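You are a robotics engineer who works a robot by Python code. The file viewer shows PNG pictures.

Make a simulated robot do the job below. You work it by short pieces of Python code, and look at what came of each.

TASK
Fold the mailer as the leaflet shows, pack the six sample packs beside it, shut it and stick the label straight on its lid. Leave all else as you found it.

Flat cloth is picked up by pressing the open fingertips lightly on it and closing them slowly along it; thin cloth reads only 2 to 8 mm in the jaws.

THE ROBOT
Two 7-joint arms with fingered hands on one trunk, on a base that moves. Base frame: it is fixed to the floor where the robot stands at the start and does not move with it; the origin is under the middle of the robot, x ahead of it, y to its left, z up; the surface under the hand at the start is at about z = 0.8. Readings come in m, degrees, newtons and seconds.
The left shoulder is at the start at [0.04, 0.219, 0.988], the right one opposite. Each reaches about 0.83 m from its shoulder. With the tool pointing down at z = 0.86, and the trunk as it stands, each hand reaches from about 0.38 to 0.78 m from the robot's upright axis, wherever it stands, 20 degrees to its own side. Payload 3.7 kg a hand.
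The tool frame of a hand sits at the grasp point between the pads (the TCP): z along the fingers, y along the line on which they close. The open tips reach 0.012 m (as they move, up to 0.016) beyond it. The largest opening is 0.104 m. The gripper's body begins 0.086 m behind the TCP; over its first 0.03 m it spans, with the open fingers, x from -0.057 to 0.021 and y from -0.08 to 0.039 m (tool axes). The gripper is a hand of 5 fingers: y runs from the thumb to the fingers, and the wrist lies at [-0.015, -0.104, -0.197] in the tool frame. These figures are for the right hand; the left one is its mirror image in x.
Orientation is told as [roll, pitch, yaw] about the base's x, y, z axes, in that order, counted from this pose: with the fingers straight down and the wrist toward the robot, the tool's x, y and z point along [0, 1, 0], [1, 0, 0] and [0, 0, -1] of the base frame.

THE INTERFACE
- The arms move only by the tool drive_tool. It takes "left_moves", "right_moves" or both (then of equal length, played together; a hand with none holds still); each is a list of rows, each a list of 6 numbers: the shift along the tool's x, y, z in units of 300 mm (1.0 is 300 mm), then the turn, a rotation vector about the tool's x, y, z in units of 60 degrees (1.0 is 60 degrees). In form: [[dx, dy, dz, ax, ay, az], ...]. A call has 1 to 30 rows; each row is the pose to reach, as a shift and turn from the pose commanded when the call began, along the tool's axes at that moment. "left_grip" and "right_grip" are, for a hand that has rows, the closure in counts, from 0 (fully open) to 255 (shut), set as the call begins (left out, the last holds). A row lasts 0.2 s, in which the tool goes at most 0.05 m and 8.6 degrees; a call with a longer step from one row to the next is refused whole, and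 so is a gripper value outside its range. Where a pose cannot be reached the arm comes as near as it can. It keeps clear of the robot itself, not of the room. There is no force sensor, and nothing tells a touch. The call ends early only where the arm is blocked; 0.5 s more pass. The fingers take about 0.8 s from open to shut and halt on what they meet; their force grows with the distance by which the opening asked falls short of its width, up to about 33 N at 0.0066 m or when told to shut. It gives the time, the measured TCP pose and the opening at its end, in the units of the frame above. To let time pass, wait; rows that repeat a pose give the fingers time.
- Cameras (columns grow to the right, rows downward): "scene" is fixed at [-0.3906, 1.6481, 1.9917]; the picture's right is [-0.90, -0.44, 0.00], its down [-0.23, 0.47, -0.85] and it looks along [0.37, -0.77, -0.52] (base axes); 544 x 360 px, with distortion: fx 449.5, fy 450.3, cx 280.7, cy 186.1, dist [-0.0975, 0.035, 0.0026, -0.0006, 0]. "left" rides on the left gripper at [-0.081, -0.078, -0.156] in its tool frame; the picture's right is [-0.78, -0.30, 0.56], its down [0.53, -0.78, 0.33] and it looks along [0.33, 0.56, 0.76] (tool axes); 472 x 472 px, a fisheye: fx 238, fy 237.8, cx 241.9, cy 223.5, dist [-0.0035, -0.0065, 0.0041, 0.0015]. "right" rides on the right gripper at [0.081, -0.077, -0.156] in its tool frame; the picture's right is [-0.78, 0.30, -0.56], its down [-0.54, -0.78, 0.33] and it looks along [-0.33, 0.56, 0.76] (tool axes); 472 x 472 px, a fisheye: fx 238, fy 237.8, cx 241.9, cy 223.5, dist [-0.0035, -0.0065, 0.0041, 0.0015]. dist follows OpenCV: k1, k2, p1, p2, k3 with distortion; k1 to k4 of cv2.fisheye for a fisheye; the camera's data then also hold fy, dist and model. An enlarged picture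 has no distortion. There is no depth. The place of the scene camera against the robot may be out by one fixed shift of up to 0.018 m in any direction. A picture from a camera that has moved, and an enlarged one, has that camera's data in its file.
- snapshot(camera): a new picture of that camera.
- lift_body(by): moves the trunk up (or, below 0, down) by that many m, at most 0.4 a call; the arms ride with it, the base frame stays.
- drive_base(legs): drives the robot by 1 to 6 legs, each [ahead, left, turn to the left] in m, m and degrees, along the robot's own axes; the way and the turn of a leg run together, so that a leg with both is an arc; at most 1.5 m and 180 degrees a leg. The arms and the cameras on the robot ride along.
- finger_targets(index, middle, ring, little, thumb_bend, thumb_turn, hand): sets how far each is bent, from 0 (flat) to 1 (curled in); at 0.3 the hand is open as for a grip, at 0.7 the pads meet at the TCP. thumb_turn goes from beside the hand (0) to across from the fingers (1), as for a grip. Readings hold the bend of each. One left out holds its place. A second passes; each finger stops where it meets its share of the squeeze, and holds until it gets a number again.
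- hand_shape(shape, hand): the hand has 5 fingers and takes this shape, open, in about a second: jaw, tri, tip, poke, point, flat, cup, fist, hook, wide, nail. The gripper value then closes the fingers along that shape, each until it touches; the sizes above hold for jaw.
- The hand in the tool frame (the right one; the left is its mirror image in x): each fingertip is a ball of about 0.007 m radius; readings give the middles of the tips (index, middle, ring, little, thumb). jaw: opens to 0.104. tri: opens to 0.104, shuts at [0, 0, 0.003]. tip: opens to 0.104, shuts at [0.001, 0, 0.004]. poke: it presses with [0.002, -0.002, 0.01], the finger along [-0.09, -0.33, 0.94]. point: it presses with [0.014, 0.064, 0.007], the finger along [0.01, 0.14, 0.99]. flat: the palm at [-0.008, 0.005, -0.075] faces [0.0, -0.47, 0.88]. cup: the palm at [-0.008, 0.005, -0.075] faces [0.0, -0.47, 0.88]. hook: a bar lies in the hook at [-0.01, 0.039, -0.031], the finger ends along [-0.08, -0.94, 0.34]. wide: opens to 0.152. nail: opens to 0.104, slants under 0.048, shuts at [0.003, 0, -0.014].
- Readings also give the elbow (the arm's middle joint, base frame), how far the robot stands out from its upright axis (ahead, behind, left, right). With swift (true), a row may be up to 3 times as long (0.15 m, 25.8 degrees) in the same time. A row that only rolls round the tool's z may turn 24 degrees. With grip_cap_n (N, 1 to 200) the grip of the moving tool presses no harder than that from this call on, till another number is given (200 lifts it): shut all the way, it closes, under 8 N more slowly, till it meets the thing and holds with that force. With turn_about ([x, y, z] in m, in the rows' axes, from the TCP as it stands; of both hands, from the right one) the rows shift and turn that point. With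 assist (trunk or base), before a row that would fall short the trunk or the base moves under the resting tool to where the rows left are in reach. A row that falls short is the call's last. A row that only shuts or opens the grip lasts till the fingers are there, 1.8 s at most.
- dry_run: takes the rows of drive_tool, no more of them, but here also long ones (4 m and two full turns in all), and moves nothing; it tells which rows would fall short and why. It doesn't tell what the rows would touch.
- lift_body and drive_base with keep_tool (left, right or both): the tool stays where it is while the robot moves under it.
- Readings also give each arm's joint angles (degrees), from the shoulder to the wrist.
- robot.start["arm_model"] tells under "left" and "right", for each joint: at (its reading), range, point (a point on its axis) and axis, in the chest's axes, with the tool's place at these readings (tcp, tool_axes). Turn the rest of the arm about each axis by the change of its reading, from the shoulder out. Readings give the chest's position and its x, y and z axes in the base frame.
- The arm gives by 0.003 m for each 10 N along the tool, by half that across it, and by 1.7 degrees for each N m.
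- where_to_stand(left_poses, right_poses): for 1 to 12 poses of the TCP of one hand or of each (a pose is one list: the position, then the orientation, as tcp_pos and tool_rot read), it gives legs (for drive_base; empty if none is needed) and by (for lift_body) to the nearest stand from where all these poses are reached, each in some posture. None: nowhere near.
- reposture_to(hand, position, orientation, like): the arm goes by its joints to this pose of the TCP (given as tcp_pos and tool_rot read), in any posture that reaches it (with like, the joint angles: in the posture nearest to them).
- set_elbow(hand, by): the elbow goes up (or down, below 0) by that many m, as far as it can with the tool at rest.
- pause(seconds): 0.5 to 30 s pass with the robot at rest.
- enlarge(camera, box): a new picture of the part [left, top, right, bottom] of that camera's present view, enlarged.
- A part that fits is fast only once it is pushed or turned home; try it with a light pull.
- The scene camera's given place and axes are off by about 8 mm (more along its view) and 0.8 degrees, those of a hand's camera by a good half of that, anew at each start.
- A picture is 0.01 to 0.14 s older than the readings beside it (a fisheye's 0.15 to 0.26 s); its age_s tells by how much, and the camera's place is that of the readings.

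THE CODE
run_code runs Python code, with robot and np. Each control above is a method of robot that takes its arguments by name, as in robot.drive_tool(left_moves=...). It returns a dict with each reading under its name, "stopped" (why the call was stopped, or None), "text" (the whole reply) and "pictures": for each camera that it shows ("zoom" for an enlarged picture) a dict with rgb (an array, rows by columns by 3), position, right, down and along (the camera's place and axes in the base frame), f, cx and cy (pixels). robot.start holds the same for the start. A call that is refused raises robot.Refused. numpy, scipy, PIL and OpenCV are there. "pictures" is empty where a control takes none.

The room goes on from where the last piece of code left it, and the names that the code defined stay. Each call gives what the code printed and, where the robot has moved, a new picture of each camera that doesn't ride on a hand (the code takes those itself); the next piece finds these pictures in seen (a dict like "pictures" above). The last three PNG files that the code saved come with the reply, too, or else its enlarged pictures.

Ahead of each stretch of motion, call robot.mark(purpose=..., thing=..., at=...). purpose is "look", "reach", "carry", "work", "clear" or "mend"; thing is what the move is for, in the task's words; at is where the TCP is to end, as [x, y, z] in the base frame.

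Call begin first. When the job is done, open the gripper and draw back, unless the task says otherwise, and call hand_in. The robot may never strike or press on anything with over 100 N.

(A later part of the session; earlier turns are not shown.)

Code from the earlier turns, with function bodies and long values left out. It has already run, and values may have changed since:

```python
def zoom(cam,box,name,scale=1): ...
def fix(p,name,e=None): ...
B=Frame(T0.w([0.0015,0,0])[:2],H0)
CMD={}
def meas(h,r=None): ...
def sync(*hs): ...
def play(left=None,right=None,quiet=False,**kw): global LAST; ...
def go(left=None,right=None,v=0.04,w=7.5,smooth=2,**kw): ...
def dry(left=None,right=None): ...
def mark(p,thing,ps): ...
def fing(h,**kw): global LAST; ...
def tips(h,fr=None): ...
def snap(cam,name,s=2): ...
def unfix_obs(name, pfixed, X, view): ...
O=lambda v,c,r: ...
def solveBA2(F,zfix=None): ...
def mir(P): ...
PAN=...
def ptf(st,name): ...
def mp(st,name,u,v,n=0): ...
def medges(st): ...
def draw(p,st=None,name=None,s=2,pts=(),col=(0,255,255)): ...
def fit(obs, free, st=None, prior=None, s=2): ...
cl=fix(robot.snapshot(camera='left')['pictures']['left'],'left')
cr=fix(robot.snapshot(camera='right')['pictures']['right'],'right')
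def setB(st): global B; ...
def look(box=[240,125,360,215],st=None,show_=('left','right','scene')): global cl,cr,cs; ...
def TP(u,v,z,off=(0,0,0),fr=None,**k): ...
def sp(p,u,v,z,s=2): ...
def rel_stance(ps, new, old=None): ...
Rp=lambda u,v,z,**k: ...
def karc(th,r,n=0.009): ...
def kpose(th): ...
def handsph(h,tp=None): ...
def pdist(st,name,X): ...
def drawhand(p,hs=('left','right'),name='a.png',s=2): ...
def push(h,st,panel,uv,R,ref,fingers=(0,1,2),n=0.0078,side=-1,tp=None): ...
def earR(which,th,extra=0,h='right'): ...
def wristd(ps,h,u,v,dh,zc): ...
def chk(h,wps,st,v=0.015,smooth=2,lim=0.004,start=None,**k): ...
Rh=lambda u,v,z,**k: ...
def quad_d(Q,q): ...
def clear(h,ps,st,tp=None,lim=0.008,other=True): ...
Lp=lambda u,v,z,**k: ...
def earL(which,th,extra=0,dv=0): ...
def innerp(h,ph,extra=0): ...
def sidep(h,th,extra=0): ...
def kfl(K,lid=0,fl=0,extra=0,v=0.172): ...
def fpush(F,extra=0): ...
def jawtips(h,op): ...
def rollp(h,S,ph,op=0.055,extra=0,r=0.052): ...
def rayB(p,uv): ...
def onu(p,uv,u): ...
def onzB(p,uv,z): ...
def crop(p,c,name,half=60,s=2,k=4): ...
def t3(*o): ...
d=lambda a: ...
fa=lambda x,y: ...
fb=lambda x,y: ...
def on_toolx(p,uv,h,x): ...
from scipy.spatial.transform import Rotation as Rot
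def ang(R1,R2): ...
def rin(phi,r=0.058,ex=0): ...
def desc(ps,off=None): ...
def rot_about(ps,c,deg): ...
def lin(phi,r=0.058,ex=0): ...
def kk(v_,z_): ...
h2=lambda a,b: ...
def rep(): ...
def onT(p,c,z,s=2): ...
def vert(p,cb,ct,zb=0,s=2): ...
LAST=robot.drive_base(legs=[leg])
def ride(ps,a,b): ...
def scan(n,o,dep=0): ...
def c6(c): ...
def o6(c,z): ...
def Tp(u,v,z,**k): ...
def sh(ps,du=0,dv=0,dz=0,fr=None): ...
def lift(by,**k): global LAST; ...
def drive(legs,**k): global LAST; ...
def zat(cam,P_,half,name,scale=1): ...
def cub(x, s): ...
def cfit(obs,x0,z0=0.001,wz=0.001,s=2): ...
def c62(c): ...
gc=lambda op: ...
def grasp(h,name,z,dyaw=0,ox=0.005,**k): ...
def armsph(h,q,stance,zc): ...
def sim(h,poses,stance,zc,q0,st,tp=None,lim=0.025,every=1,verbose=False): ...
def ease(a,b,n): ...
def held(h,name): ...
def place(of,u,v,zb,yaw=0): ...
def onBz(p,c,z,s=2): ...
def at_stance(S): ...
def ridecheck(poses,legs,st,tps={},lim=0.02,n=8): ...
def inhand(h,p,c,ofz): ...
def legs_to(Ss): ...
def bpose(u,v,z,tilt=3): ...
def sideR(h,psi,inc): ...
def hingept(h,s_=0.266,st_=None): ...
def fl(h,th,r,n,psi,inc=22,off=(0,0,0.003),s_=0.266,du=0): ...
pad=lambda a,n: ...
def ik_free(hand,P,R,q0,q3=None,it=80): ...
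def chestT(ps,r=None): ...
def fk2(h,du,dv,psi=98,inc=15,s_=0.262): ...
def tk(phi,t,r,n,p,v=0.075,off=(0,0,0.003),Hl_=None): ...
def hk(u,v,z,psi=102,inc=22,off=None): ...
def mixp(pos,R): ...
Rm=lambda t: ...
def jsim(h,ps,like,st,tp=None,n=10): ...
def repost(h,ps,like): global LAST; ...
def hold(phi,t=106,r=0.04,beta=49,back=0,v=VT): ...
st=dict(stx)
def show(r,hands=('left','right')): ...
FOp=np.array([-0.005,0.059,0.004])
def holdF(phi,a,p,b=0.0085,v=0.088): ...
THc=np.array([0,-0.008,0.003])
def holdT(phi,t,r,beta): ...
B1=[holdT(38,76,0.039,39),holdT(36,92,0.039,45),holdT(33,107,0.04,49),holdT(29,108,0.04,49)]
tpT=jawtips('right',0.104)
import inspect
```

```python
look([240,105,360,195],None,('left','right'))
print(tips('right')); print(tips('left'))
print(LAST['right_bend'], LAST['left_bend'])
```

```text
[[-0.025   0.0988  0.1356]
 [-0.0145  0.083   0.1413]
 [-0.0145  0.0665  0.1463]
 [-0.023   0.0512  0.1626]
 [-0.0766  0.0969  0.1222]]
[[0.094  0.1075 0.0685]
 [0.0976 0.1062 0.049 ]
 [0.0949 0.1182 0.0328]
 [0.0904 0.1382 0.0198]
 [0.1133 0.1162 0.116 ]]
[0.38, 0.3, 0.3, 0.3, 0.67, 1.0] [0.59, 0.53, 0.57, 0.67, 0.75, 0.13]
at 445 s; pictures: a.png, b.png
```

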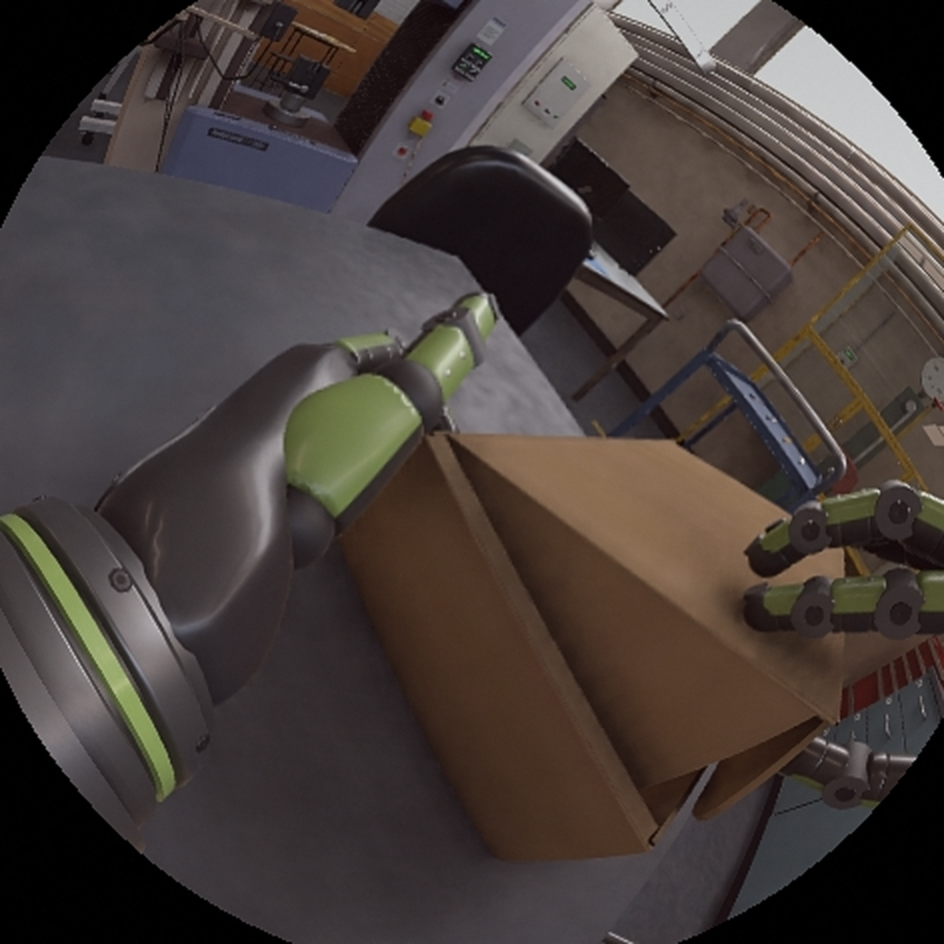

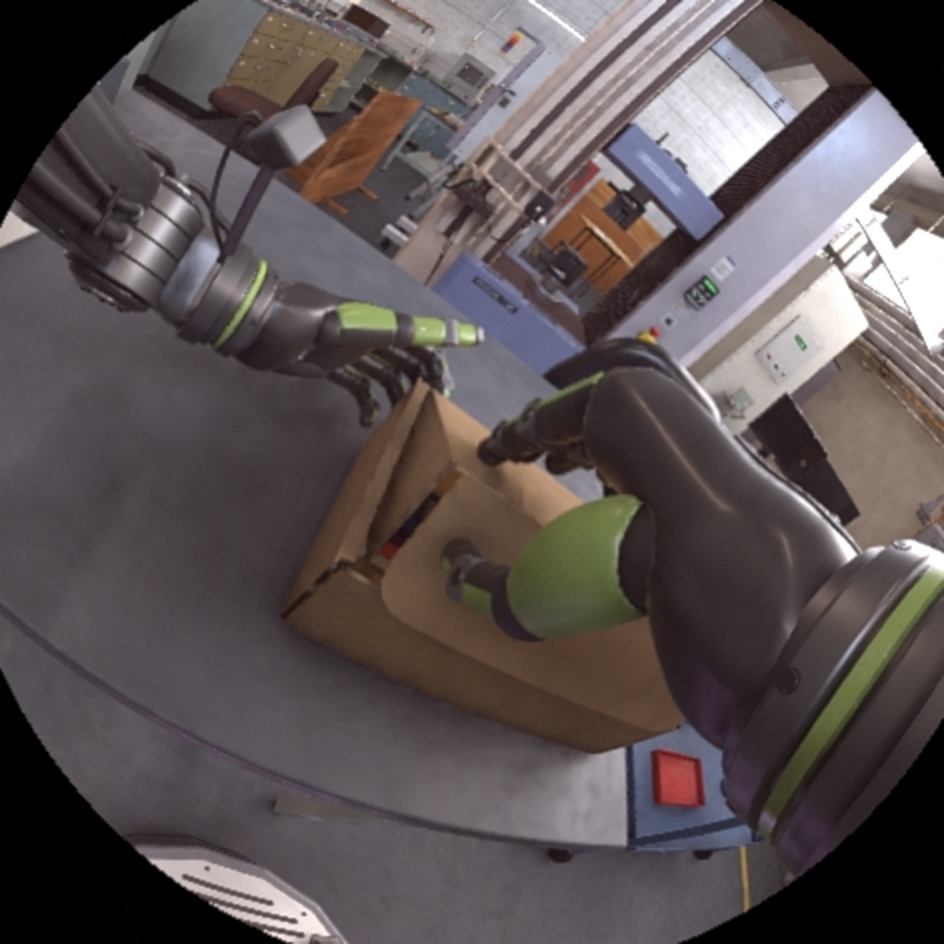

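```python
z1=zat('left',B.w([-0.075,0.115,0.10]),70,'a.png',2)
z2=zat('right',B.w([-0.075,0.10,0.10]),60,'b.png',2)
print(PAN['lid'],PAN['tuck'],PAN['flL'],PAN['F'],PAN['K'],PAN['SL'],PAN['PL'])
```

```text
1.03 times; it has an f, cx and cy of its own (472, 472, 3)
3.31 times; it has an f, cx and cy of its own (472, 472, 3)
('K', (0.1595, 0), (0, -1), [(0.1595, -0.118), (0.319, -0.118), (0.319, 0.118), (0.1595, 0.118)]) ('lid', (0.319, 0), (0, -1), [(0.319, -0.1125), (0.372, -0.1125), (0.386, -0.107), (0.3915, -0.093), (0.3915, 0.093), (0.386, 0.107), (0.372, 0.1125), (0.319, 0.1125)]) ('lid', (0, 0.118), (1, 0), [(0.162, 0.118), (0.165, 0.131), (0.18, 0.152), (0.205, 0.172), (0.23, 0.186), (0.288, 0.186), (0.312, 0.118)]) ('base', (-0.082, 0), (0, 1), [(-0.082, -0.1255), (-0.159, -0.1255), (-0.159, -0.011), (-0.149, 0), (-0.159, 0.011), (-0.159, 0.1255), (-0.082, 0.1255)]) ('base', (0.082, 0), (0, -1), [(0.082, -0.1255), (0.1595, -0.1255), (0.1595, 0.1255), (0.082, 0.1255)]) ('base', (0, 0.129), (1, 0), [(-0.0825, 0.129), (-0.0825, 0.207), (0.0825, 0.207), (0.0825, 0.129)]) ('SL', (0, 0.207), (1, 0), [(-0.079, 0.207), (-0.079, 0.2135), (0.079, 0.2135), (0.079, 0.207)])
at 445 s; pictures: a.png, b.png
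```

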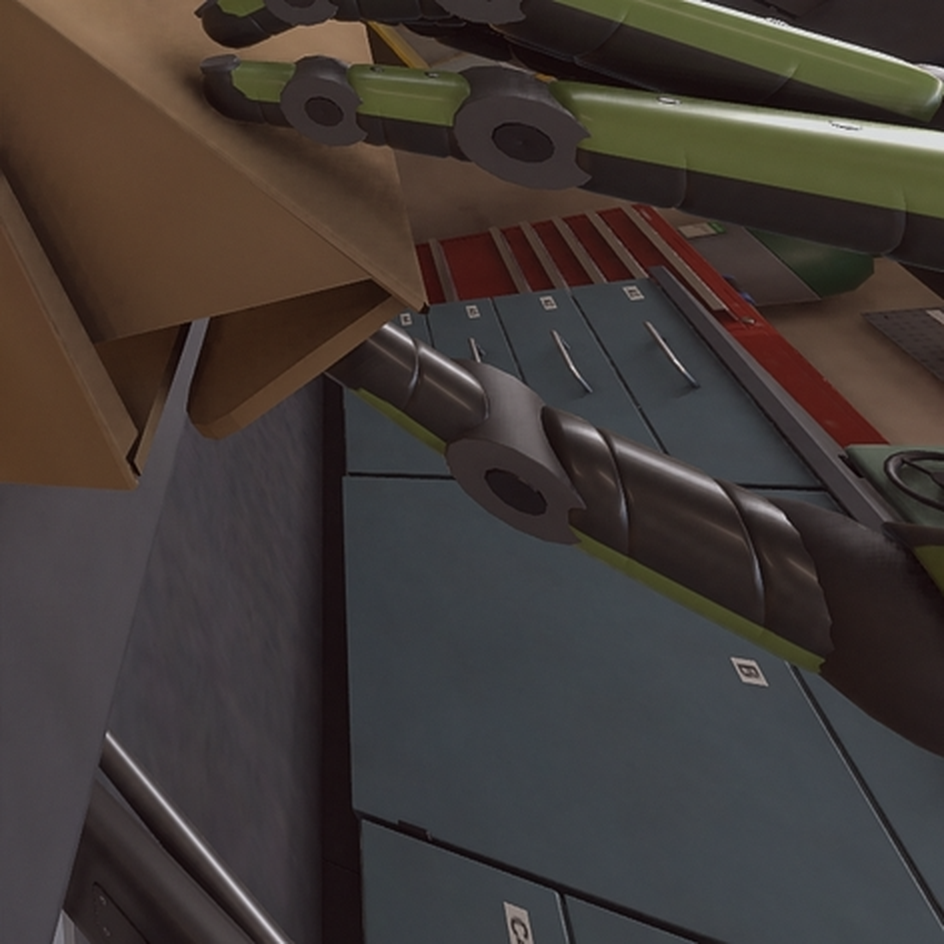

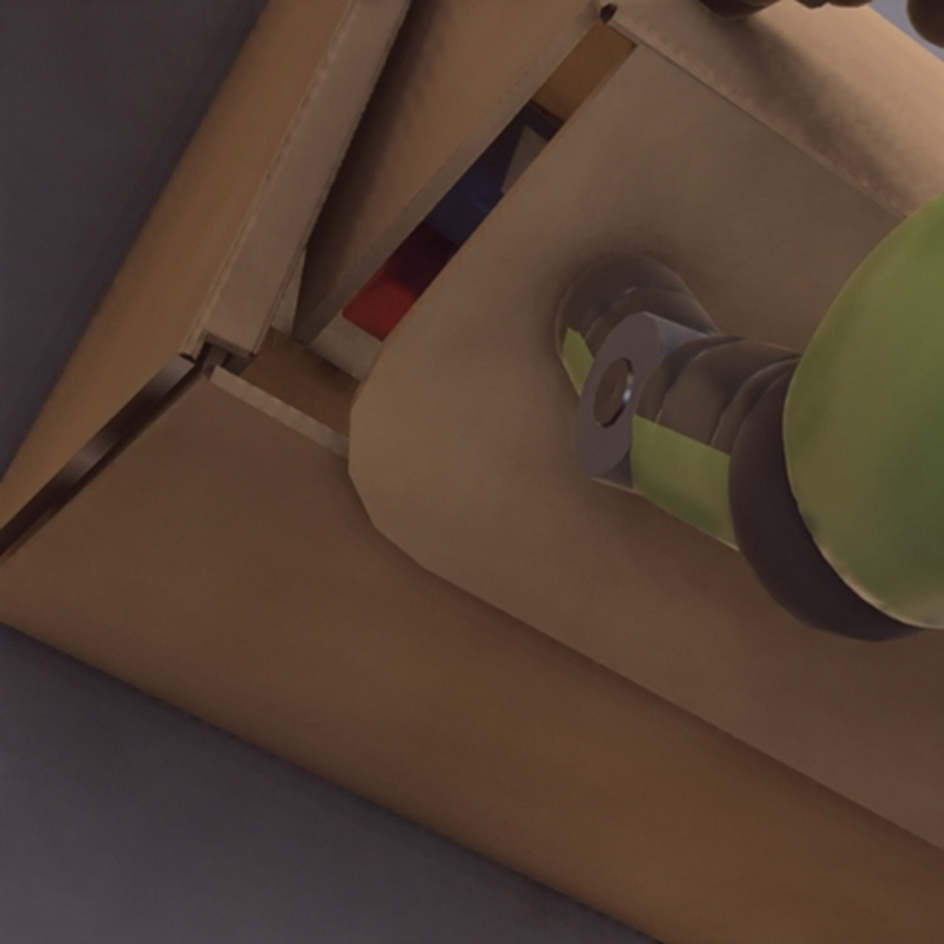

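```python
obs=[(z1,(425,308),'lid',0.319,0.118),(z1,(135,487),'SL',-0.0825,0.207),(z1,(218,438),'tuck',0.386,0.107),
(z2,(606,12),'lid',0.319,0.118),(z2,(635,42),'tuck',0.319,0.1125),(z2,(425,568),'tuck',0.3915,0.093),(z2,(352,405),'tuck',0.372,0.1125),(z2,(210,375),'F',-0.159,0.1255),(z2,(183,352),'SL',-0.0825,0.207),
(cl,(497,860),'base',-0.0825,0.129),(cl,(428,436),'SL',0.0825,0.207),(cl,(455,436),'lid',0.1595,0.118),(cl,(675,440),'lid',0.1595,-0.118),
(cr,(283,615),'base',-0.0825,0.129),(cr,(595,752),'base',-0.0825,-0.129)]
s1=dict(st); s1.update(lid=68,tuck=92)
s1=fit(obs,['u','v','yaw','lid','tuck','K','z'],s1)
draw(z1,s1,'a.png'); draw(z2,s1,'b.png'); draw(cl,s1,'c.png')
for nm,a in (('hinge',('lid',0.1595,0.1)),('crease',('lid',0.319,0.1)),('tip',('tuck',0.3915,0.09)),('tipR',('tuck',0.3915,-0.09)),('Ftop',('F',-0.159,0.09)),('FtopR',('F',-0.159,-0.09))): print(nm,B.l(mp(s1,*a)))
```

```text
{'u': '0.0285+-0.0005', 'v': '-0.1590+-0.0004', 'yaw': '-1.0+-0.2', 'lid': '63.1+-0.7', 'tuck': '91.5+-0.9', 'K': '92.3+-0.6', 'z': '0.0029+-0.0005'}
res mm [1.4 1.  3.6 0.5 1.5 1.9 3.1 0.5 1.5 0.4 4.2 2.  3.3 2.8 2.6]
hinge [0.086  0.0995 0.0813]
crease [-0.0589  0.1047  0.1478]
tip [-0.0877  0.0957  0.0811]
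tipR [-0.0941 -0.0842  0.0811]
Ftop [-0.0765  0.0953  0.0809]
FtopR [-0.0829 -0.0846  0.0809]
at 445 s; pictures: a.png, b.png, c.png
```

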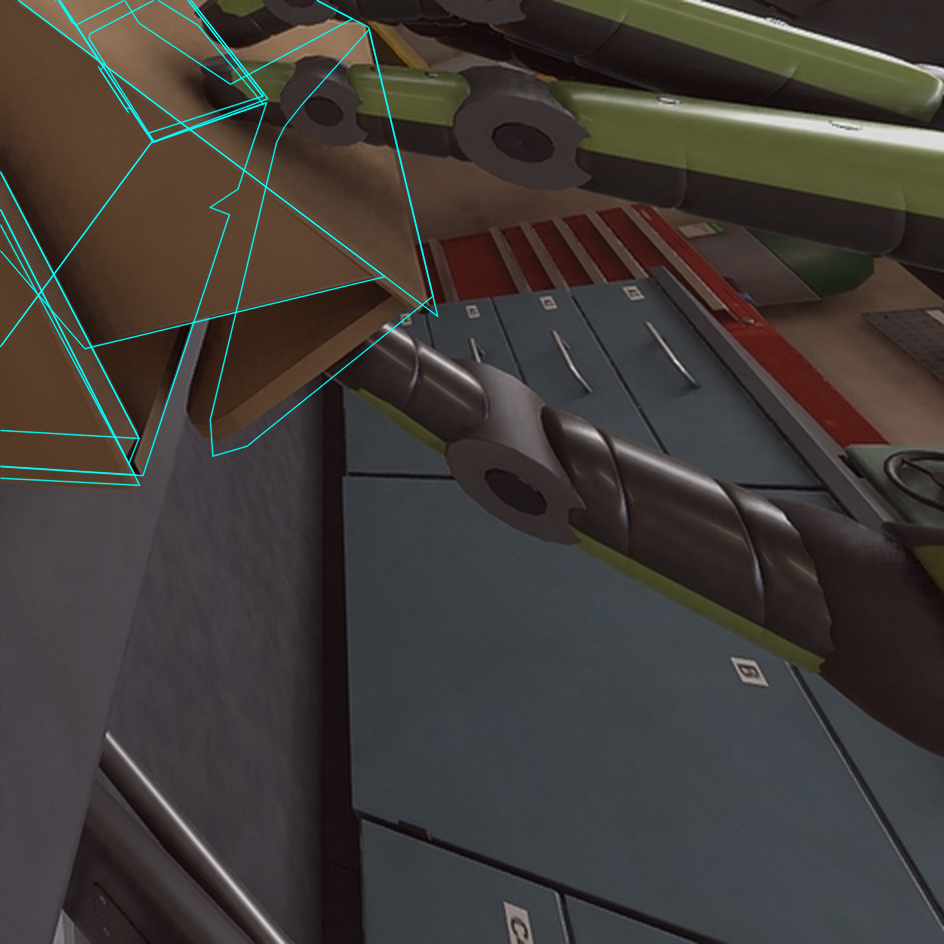

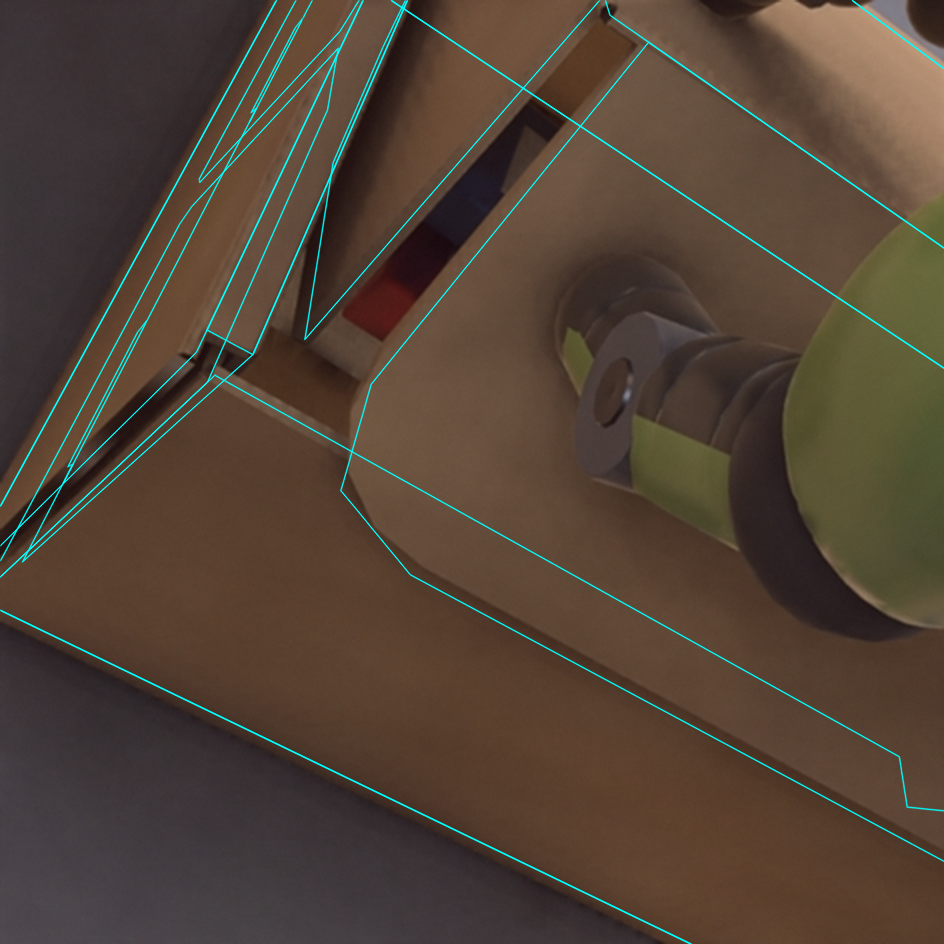

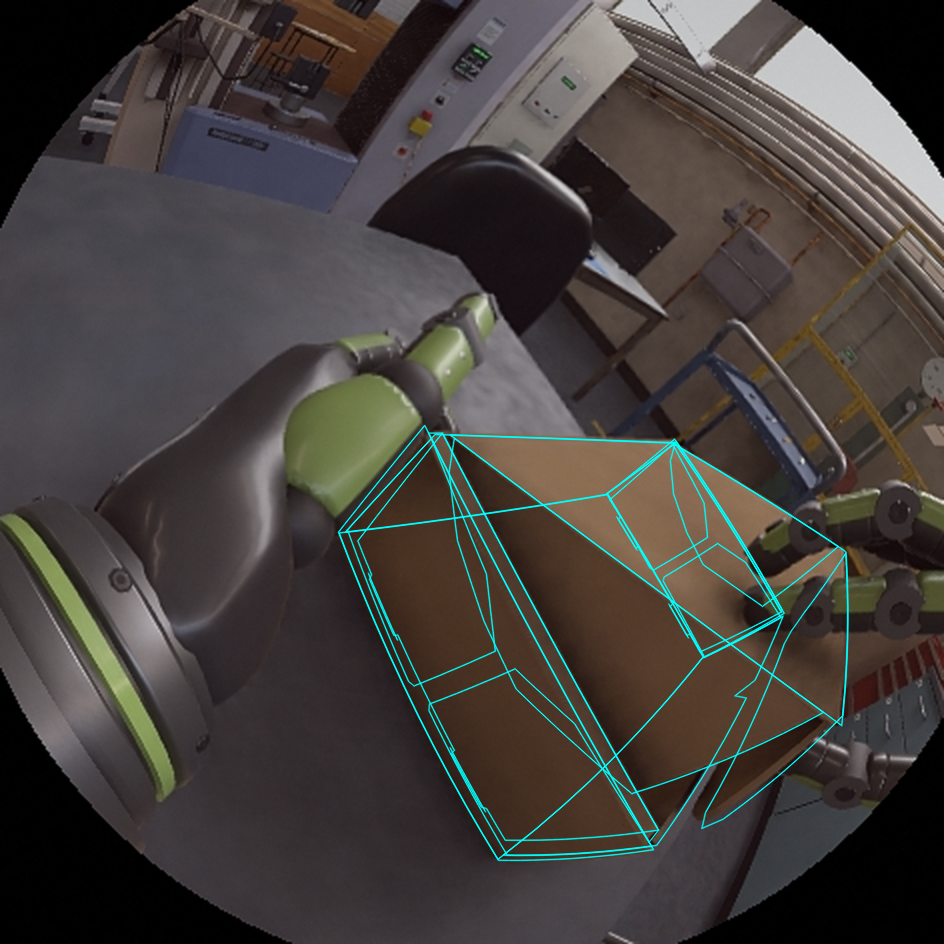

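```python
def rotv(ps,pt,deg,fr=None):
    # turn a pose about the box's v axis through pt (box frame); deg>0 swings what is in front of pt downward
    fr=fr or B; c_=fr.w(pt); Rr=Rot.from_rotvec(fr.R[:,1]*np.radians(-deg)).as_matrix()
    return (c_+Rr@(ps[0]-c_),Rr@ps[1])
ixp=tips('right')[0]
p1=sh(rotv(CMD['right'],ixp,2),0.003,0,0.009)
p2=sh(rotv(CMD['right'],ixp,8),0.011,0,0.011)
for p_ in (CMD['right'],p1,p2): print(B.l(p_[0]+np.array(LAST['right_fingertips'])[[0,4]]@p_[1].T))
mark('mend','tuck into the box behind the front wall',p2)
play(right=ease(CMD['right'],p1,2)+ease(p1,p2,4))
print(tips('right'),LAST['right_bend'])
look([240,105,360,195],None,())
z1=zat('left',B.w([-0.065,0.115,0.11]),55,'a.png',2)
z2=zat('right',B.w([-0.07,0.10,0.11]),60,'b.png',2)
draw(cl,None,'c.png')
```

```text
[[-0.0185  0.0981  0.1337]
 [-0.0703  0.0964  0.1206]]
[[-0.0155  0.0981  0.1429]
 [-0.0667  0.0964  0.128 ]]
[[-0.0073  0.0981  0.1456]
 [-0.0567  0.0964  0.1254]]
t 446.5 stopped: None | base [-0.1154, -0.3071, -7.5] chest z 1.2258
  right tcp(T) [-0.0338 -0.0686  0.1311] rpy(T) [ -0.  -27.9   1.4] w 0.037 fingers q [  67   -2 -103  102    3 -104  104] elb [-0.14 -0.37  0.3 ]
   off cmd(T) [-0.0064  0.0007  0.0017] 0.4 deg
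[[-0.0158  0.099   0.1467]
 [-0.0041  0.0835  0.1543]
 [-0.0047  0.067   0.1592]
 [-0.0153  0.0516  0.1743]
 [-0.0629  0.0976  0.1284]] [0.39, 0.3, 0.3, 0.3, 0.66, 1.0]
1.10 times; it has an f, cx and cy of its own (472, 472, 3)
3.27 times; it has an f, cx and cy of its own (472, 472, 3)
at 446 s; pictures: scene, a.png, b.png, c.png
```

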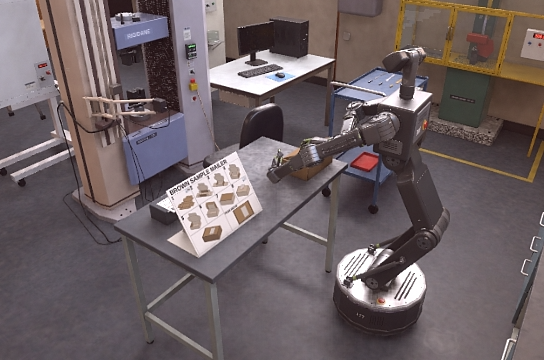

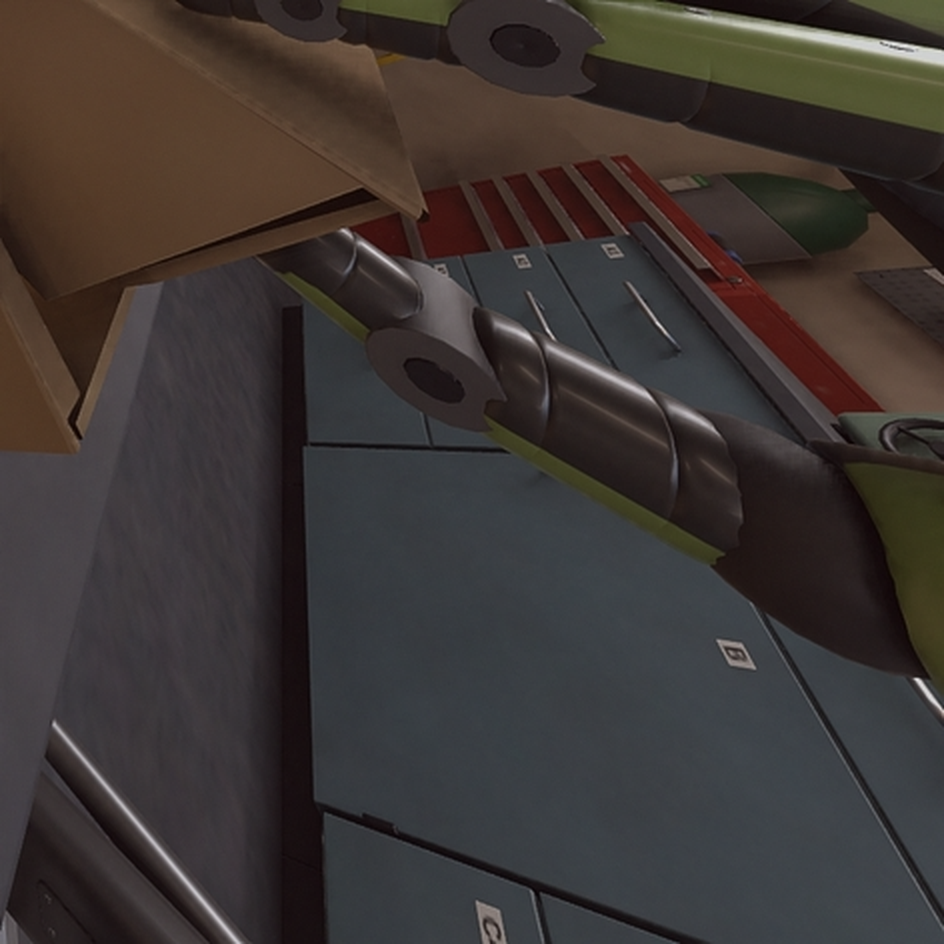

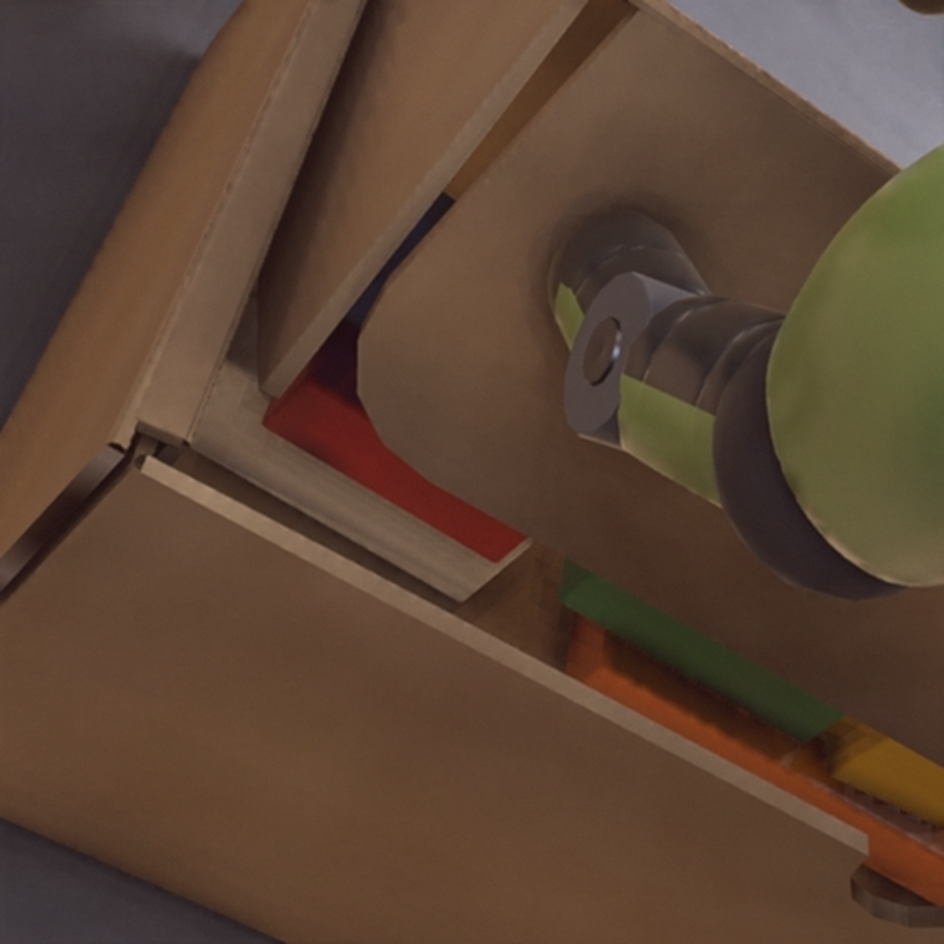

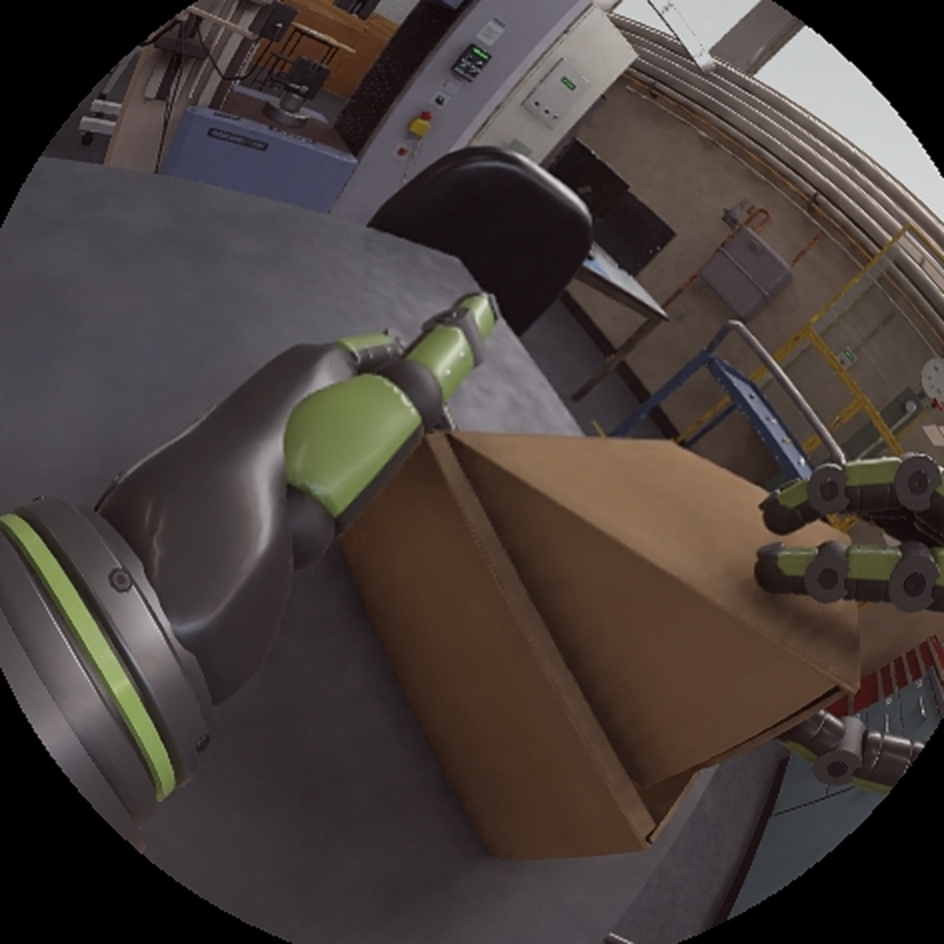

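```python
obs=[(z1,(425,216),'lid',0.319,0.118),(z1,(78,452),'SL',-0.0825,0.207),
(z2,(637,12),'tuck',0.319,0.1125),(z2,(435,482),'tuck',0.3915,0.093),(z2,(360,335),'tuck',0.372,0.1125),(z2,(145,462),'F',-0.159,0.1255),(z2,(110,442),'SL',-0.0825,0.207),(z2,(866,840),'F',-0.159,0.011),
(cl,(497,857),'base',-0.0825,0.129),(cl,(428,436),'SL',0.0825,0.207),(cl,(455,435),'lid',0.1595,0.118),(cl,(675,440),'lid',0.1595,-0.118)]
s2=dict(s1); s2.update(lid=60,tuck=110)
s2=fit(obs,['u','v','yaw','lid','tuck','K','z'],s2)
for nm,a in (('hinge',('lid',0.1595,0.1)),('crease',('lid',0.319,0.1)),('tip',('tuck',0.3915,0.09)),('tipR',('tuck',0.3915,-0.09)),('Ftop',('F',-0.159,0.09)),('FtopR',('F',-0.159,-0.09))): print(nm,B.l(mp(s2,*a)))
for z_ in (0.018,0.022,0.026): print(z_,onBz(z2,(462,600),z_),onBz(z2,(195,447),z_),onBz(z2,(567,668),z_))
print(onBz(z2,(500,560),0.04),onBz(z2,(265,425),0.04))
print(onBz(z2,(462,628),0.081),onBz(z2,(462,648),0.081))
draw(z2,s2,'b.png'); draw(cr,s2,'a.png')
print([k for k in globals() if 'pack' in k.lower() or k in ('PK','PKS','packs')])
```

```text
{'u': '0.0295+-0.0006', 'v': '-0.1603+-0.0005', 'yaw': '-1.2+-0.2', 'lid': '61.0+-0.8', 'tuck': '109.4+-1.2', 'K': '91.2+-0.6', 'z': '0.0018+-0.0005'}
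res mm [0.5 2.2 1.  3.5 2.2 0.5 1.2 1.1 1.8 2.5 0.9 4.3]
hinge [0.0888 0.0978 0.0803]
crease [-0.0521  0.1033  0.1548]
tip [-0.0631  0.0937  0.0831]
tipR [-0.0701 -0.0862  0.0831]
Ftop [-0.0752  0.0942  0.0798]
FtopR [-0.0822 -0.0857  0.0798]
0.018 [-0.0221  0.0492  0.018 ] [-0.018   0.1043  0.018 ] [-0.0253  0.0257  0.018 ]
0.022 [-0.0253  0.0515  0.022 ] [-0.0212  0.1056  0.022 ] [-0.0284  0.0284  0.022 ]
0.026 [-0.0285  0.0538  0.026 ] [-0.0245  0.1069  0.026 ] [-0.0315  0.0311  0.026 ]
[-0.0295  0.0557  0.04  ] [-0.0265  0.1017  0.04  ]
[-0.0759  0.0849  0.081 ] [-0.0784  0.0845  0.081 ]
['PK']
at 446 s; pictures: b.png, a.png
```

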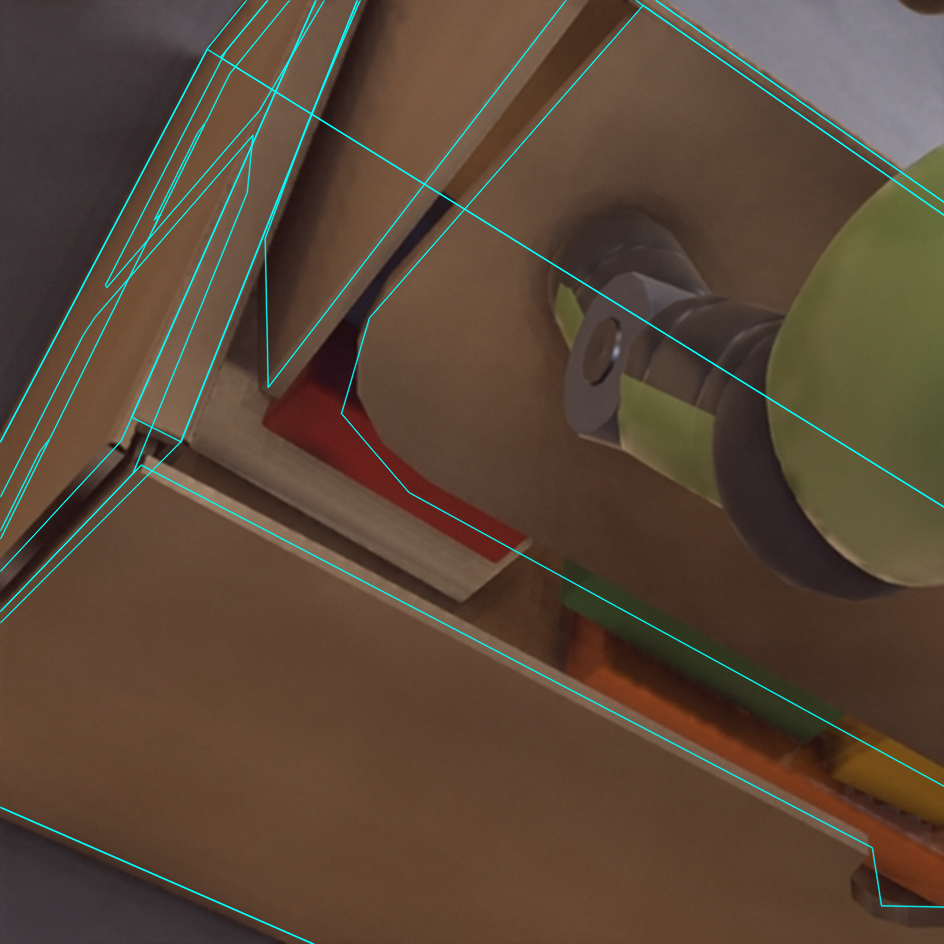

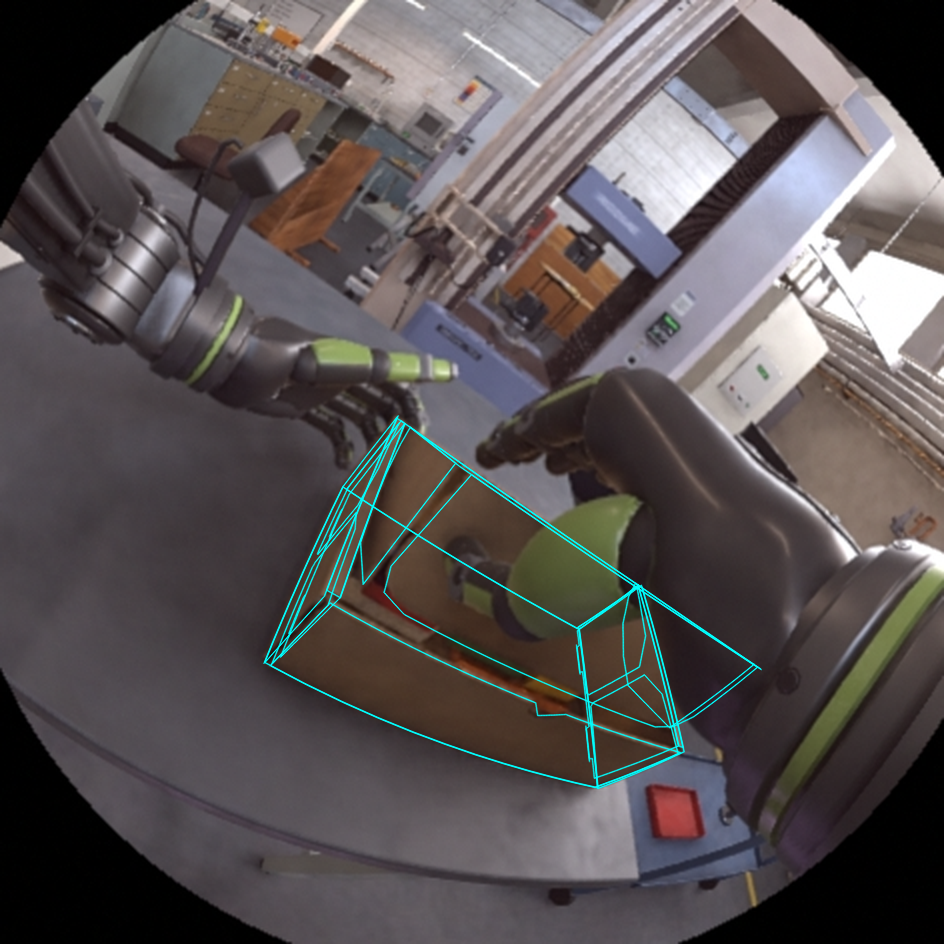

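```python
sync('right')
Hn=np.array([0.0888,0.098,0.0803])
tp_=np.array(LAST['right_fingertips'])
def tipsof(ps,i=(0,1,4)): return B.l(ps[0]+tp_[list(i)]@ps[1].T)
c0=CMD['right']
A_=[]
for k_ in (0.15,0.45,0.75,1.0):
    q_=rotv(c0,Hn,11*k_); q_=rotv(q_,tipsof(q_)[2],-4*k_); A_.append(q_)
B_=[]
for k_ in (0.3,0.6,0.85,1.0):
    q_=rotv(A_[-1],Hn,4*k_); q_=rotv(q_,tipsof(q_)[0],-26*k_); B_.append(sh(q_,-0.007*min(1,k_*1.6),0,0))
for q_ in A_+B_: print(tipsof(q_,(0,4)).round(4).ravel(), round(ang(q_[1],c0[1]),1))
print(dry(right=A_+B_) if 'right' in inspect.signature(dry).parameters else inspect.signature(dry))
```

```text
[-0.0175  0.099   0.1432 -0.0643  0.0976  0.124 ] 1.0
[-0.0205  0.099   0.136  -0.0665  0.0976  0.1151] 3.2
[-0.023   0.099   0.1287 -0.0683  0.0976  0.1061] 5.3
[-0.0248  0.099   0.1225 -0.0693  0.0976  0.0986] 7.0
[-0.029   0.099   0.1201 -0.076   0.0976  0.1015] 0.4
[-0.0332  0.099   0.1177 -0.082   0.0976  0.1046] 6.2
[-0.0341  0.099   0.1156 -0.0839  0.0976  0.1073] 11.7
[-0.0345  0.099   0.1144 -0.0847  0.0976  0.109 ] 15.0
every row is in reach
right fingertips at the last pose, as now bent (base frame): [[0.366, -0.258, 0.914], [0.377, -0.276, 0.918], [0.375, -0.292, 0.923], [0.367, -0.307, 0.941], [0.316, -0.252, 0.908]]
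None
at 446 s; pictures: scene
```

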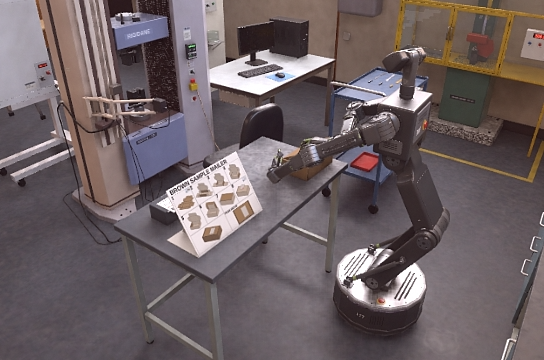

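```python
mark('work','shut the mailer lid, tuck inside the front wall',B_[-1])
play(right=A_+B_)
print(tips('right'),LAST['right_bend'])
look([240,105,360,195],None,('left','right'))
z2=zat('right',B.w([-0.07,0.08,0.09]),70,'c.png',2)
```

```text
t 448.6 stopped: None | base [-0.1153, -0.307, -7.5] chest z 1.2243
  right tcp(T) [-0.0508 -0.0712  0.1097] rpy(T) [  0.2 -13.1   1.4] w 0.0371 fingers q [  61    0  -92  102   11 -101   95] elb [-0.15 -0.38  0.27]
   off cmd(T) [ 0.0043 -0.0022 -0.0003] 0.2 deg
[[-0.0262  0.0982  0.1156]
 [-0.017   0.0813  0.1186]
 [-0.0163  0.0647  0.1235]
 [-0.0227  0.0493  0.1407]
 [-0.078   0.0946  0.1095]] [0.37, 0.3, 0.3, 0.3, 0.65, 1.0]
2.91 times; it has an f, cx and cy of its own (472, 472, 3)
at 449 s; pictures: scene, a.png, b.png, c.png
```

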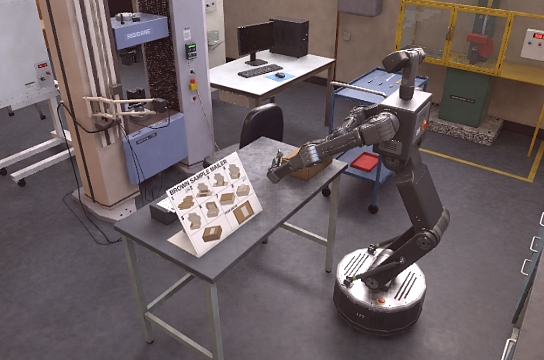

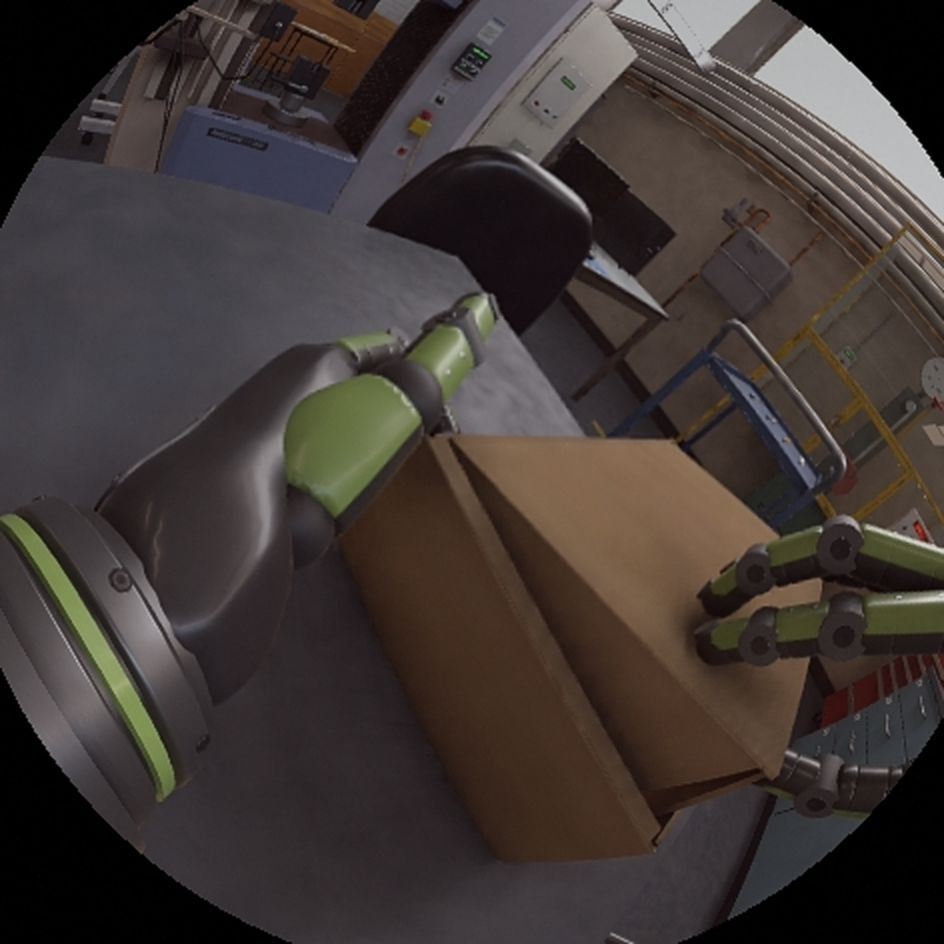

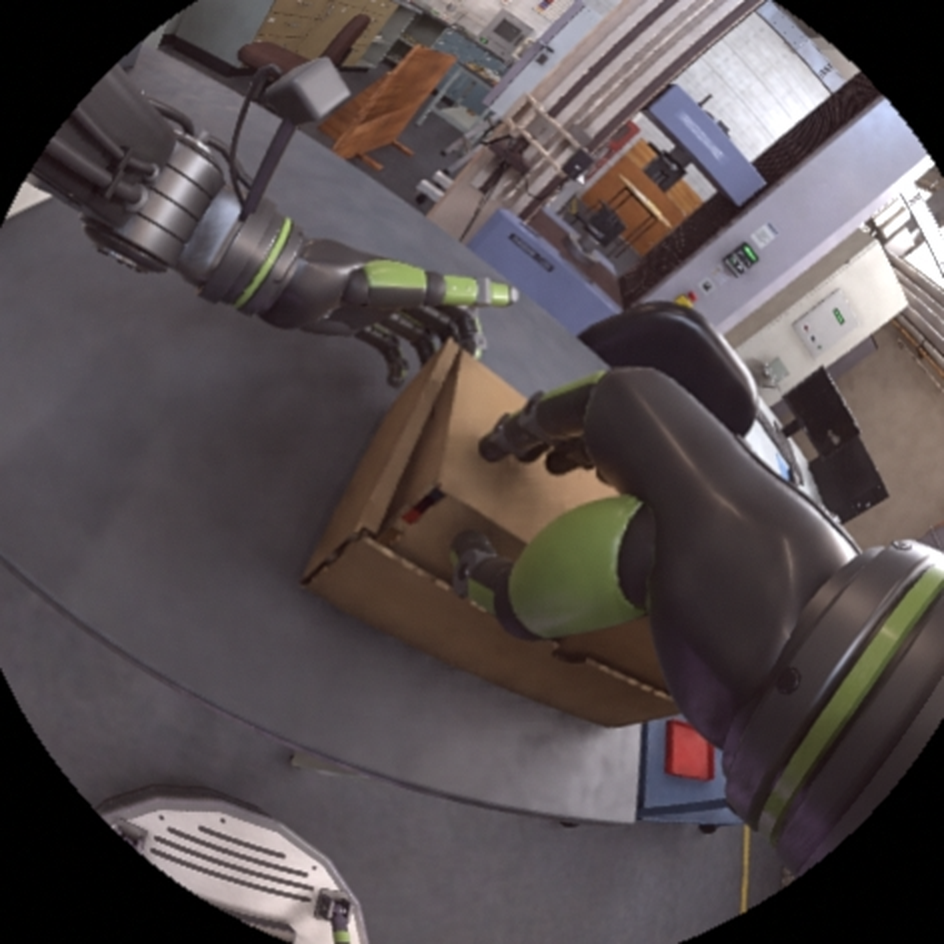

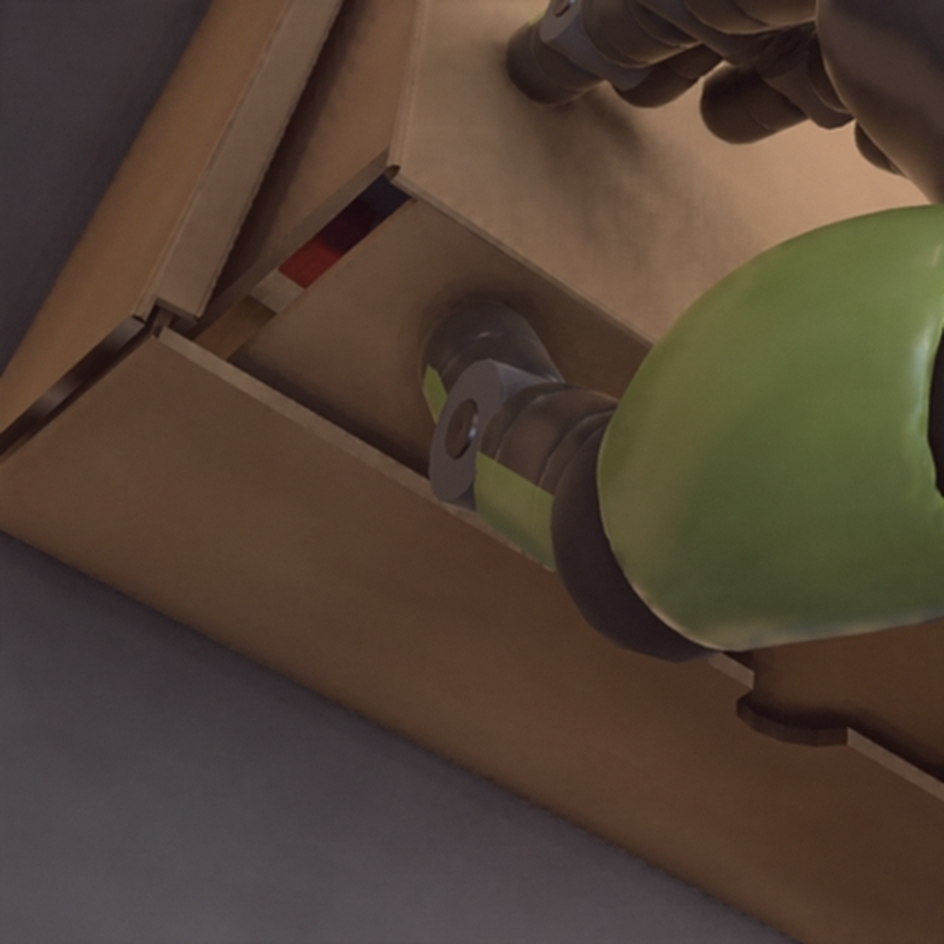

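```python
sync('right')
c0=CMD['right']; p2=sh(c0,-0.009,0,-0.0335)
mark('work','press the mailer lid shut',p2)
play(right=ease(c0,p2,6),right_grip=0)
print(tips('right'),LAST['right_bend'])
look([240,105,360,195],None,('left','right'))
z2=zat('right',B.w([-0.06,0.07,0.08]),75,'c.png',2)
```

```text
t 450.3 stopped: None | base [-0.1153, -0.3071, -7.5] chest z 1.2243
  right tcp(T) [-0.0593 -0.0702  0.0756] rpy(T) [  0.  -13.2   1.3] w 0.0963 jaw q [ 58   0 -95 100   7 -99  97] elb [-0.16 -0.38  0.25]
   off cmd(T) [ 0.0005  0.0012 -0.0006] 0.3 deg
[[-0.0254  0.0993  0.0854]
 [-0.0224  0.082   0.0868]
 [-0.0249  0.0658  0.0896]
 [-0.0313  0.0505  0.1069]
 [-0.1398  0.0921  0.0599]] [0.32, 0.29, 0.3, 0.3, 0.33, 0.97]
2.75 times; it has an f, cx and cy of its own (472, 472, 3)
at 452 s; pictures: scene, a.png, b.png, c.png
```

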